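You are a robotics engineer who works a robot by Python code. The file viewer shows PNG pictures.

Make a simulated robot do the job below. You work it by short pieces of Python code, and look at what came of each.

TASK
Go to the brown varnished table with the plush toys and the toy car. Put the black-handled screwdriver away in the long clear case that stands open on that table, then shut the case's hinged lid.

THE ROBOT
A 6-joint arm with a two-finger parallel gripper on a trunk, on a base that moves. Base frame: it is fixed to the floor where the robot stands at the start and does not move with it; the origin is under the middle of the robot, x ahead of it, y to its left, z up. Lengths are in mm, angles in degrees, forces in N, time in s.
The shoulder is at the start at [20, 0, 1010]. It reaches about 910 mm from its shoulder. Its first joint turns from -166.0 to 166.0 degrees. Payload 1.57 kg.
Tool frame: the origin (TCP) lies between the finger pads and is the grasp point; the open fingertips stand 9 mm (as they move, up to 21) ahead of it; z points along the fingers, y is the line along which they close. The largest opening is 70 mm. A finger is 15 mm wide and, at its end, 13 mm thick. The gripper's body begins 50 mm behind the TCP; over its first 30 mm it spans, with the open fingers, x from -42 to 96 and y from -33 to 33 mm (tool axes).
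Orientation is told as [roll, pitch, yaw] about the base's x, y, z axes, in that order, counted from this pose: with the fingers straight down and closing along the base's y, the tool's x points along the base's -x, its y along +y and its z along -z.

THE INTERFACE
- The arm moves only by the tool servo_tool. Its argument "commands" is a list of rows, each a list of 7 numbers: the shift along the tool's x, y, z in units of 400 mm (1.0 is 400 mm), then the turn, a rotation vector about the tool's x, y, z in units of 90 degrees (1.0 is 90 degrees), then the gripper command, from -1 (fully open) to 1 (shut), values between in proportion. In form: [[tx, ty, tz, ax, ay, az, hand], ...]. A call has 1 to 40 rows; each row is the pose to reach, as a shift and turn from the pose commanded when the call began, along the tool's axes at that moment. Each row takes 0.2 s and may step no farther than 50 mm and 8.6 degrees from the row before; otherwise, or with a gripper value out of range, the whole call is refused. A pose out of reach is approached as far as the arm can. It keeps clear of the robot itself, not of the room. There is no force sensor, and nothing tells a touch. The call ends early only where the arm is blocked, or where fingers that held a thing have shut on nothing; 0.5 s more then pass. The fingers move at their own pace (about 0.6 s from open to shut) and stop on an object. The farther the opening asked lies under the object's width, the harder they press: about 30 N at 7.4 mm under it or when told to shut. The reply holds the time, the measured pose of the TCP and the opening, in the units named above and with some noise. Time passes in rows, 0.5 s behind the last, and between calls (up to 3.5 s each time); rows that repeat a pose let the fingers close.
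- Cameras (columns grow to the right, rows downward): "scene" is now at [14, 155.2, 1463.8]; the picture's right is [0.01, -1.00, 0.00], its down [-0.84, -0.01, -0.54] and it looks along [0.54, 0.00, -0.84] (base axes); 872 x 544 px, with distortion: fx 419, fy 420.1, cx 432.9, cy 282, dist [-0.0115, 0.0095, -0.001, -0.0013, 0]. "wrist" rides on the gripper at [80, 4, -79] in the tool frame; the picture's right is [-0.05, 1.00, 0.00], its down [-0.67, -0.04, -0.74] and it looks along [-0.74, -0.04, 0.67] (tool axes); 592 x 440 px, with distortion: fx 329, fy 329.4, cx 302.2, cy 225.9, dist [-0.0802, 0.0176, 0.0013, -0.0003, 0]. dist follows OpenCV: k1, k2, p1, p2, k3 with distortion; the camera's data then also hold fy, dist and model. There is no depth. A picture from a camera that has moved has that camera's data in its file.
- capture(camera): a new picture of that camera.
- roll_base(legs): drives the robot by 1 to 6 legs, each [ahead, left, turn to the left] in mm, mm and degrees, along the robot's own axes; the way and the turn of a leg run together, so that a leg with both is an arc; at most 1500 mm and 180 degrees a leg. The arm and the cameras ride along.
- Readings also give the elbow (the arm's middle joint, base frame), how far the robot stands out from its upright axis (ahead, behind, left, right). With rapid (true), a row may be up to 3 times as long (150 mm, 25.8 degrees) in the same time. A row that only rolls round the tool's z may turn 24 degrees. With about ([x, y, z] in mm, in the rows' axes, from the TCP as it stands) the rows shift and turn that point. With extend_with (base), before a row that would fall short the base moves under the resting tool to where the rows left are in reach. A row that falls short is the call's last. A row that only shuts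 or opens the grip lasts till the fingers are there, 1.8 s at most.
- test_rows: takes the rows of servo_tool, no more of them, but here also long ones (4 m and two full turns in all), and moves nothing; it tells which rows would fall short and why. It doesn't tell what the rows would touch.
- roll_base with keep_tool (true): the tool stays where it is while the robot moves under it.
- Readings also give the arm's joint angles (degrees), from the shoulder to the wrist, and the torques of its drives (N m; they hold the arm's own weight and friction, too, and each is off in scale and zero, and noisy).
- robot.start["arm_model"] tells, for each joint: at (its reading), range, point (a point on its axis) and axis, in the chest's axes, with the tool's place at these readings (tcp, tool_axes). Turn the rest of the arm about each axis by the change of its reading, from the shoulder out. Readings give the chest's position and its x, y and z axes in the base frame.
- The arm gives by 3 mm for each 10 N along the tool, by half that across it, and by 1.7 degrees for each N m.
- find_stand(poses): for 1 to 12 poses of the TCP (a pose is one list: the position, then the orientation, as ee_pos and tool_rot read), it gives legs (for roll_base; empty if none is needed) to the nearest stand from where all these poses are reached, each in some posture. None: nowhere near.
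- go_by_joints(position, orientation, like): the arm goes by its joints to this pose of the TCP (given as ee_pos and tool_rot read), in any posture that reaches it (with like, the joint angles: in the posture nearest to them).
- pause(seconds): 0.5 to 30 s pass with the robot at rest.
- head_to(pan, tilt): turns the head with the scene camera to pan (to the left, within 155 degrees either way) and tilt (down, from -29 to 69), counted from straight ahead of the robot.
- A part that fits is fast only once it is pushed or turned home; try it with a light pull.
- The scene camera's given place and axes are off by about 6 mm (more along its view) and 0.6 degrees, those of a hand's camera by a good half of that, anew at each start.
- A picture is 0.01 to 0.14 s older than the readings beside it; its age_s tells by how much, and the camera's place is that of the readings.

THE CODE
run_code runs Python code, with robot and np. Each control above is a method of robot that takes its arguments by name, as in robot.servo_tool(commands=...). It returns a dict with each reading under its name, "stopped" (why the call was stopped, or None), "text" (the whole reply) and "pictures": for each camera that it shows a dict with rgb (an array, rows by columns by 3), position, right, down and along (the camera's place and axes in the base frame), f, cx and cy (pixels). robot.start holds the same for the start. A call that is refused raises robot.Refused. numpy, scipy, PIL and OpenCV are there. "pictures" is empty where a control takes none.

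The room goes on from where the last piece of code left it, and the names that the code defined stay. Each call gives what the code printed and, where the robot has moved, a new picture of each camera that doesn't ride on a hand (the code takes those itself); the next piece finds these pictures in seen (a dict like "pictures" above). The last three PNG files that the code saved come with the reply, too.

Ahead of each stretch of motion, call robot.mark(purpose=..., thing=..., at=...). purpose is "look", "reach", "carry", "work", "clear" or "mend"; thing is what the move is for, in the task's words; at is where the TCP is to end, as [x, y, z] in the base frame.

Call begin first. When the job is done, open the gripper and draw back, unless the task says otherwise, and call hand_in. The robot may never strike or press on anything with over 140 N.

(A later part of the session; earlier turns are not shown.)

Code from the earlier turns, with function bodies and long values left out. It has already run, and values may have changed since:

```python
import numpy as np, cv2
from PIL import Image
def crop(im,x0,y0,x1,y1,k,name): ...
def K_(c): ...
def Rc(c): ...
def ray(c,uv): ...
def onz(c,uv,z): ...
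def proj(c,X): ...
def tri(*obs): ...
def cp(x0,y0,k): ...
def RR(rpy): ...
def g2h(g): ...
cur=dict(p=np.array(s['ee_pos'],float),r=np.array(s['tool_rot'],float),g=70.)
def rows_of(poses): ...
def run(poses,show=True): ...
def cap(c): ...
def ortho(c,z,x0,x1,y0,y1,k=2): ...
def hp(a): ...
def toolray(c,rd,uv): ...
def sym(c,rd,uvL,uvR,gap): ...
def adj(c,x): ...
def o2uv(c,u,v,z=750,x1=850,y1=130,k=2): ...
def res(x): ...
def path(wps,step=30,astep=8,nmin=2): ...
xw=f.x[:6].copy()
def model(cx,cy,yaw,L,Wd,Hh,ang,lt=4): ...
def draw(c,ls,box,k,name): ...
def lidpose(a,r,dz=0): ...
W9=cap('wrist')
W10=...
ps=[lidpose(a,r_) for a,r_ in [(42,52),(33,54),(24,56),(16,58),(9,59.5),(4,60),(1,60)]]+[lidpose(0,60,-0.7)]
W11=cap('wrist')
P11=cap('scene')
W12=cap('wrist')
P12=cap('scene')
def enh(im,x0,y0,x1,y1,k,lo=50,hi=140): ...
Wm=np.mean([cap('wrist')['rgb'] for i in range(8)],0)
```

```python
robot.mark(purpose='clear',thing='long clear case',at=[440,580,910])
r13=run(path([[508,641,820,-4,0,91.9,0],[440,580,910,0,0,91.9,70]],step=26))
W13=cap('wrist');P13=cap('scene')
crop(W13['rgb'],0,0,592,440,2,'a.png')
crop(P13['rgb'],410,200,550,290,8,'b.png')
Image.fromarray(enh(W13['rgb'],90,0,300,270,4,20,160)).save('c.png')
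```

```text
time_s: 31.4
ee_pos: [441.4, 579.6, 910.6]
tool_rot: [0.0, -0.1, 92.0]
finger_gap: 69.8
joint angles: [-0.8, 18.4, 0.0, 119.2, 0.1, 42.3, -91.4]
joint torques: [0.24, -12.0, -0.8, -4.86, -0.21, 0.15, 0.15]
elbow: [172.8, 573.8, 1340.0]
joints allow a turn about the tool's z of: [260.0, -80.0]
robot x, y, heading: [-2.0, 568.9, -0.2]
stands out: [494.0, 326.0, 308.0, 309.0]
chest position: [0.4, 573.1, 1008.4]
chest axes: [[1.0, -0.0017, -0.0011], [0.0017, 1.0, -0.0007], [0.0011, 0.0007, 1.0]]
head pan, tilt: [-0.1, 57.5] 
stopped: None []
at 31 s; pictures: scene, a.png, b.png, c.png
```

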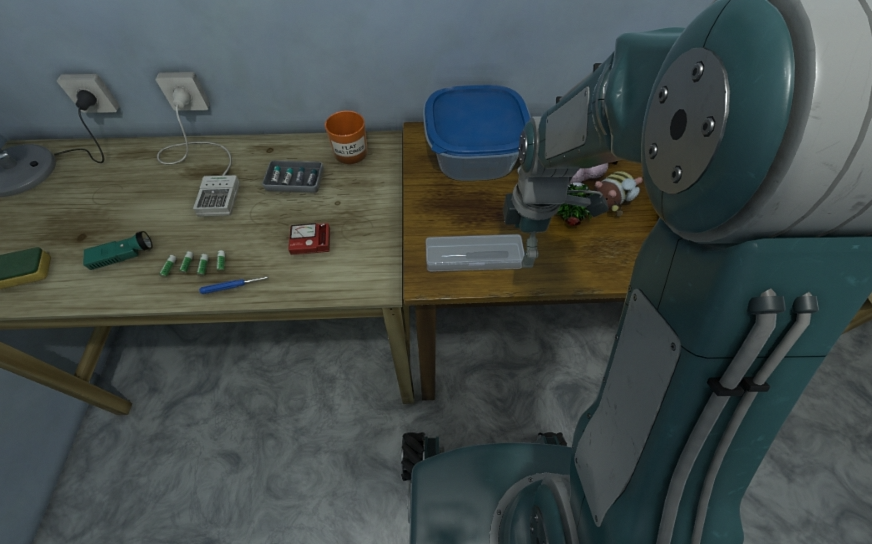

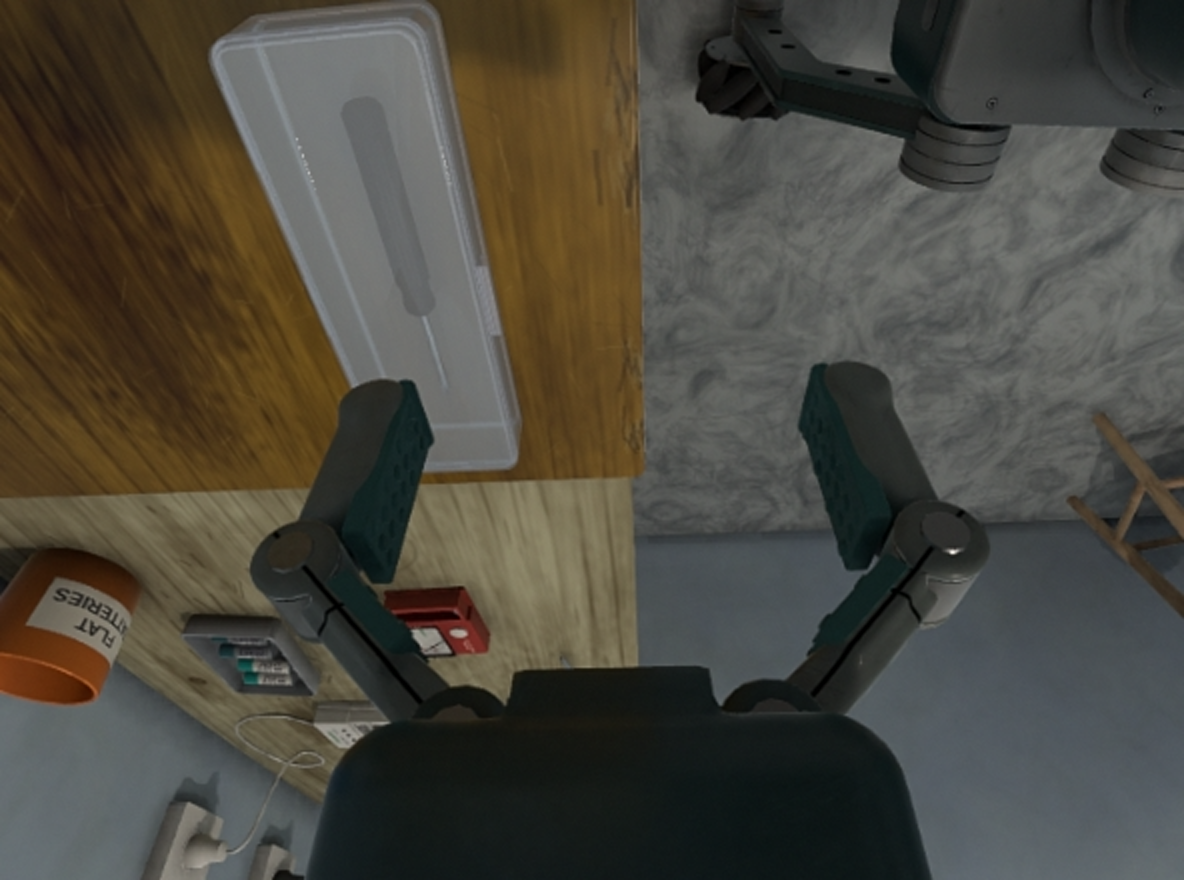

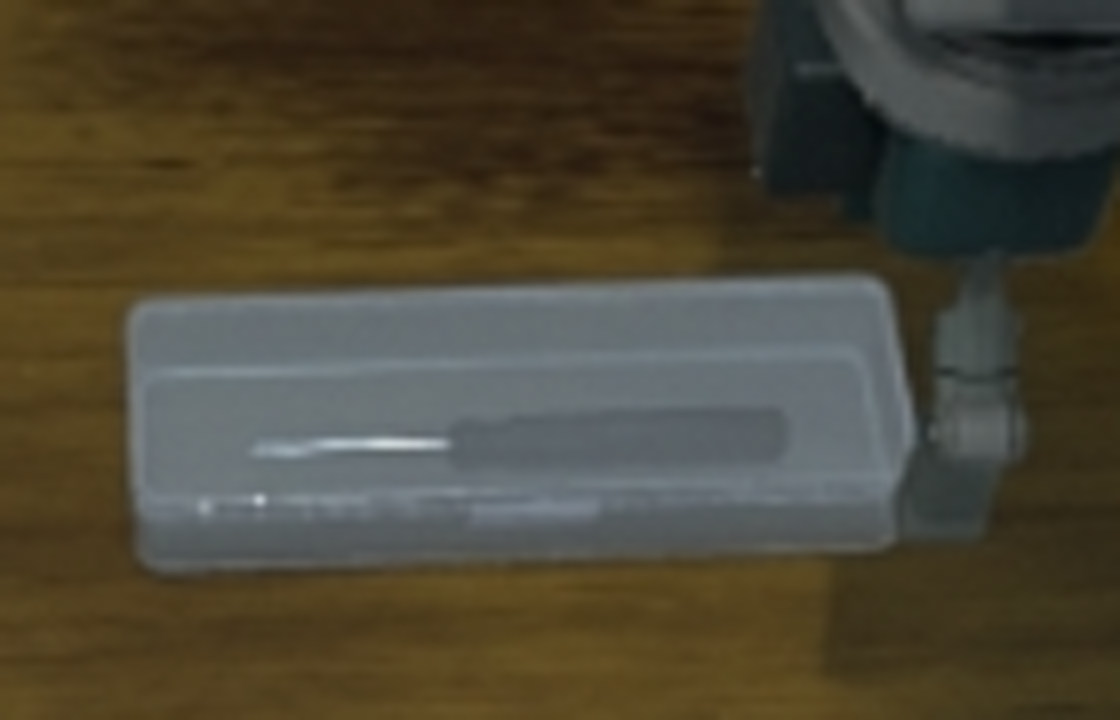

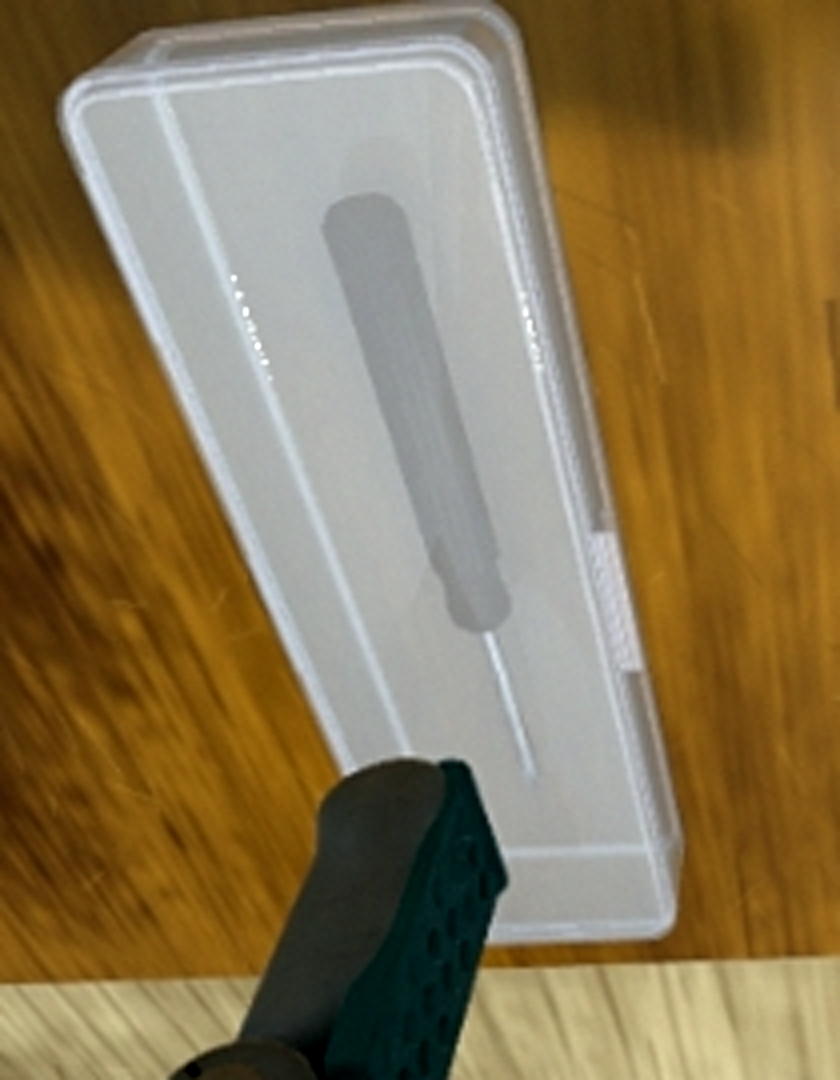

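Request:
hand_in()

```text
Handed in.
```

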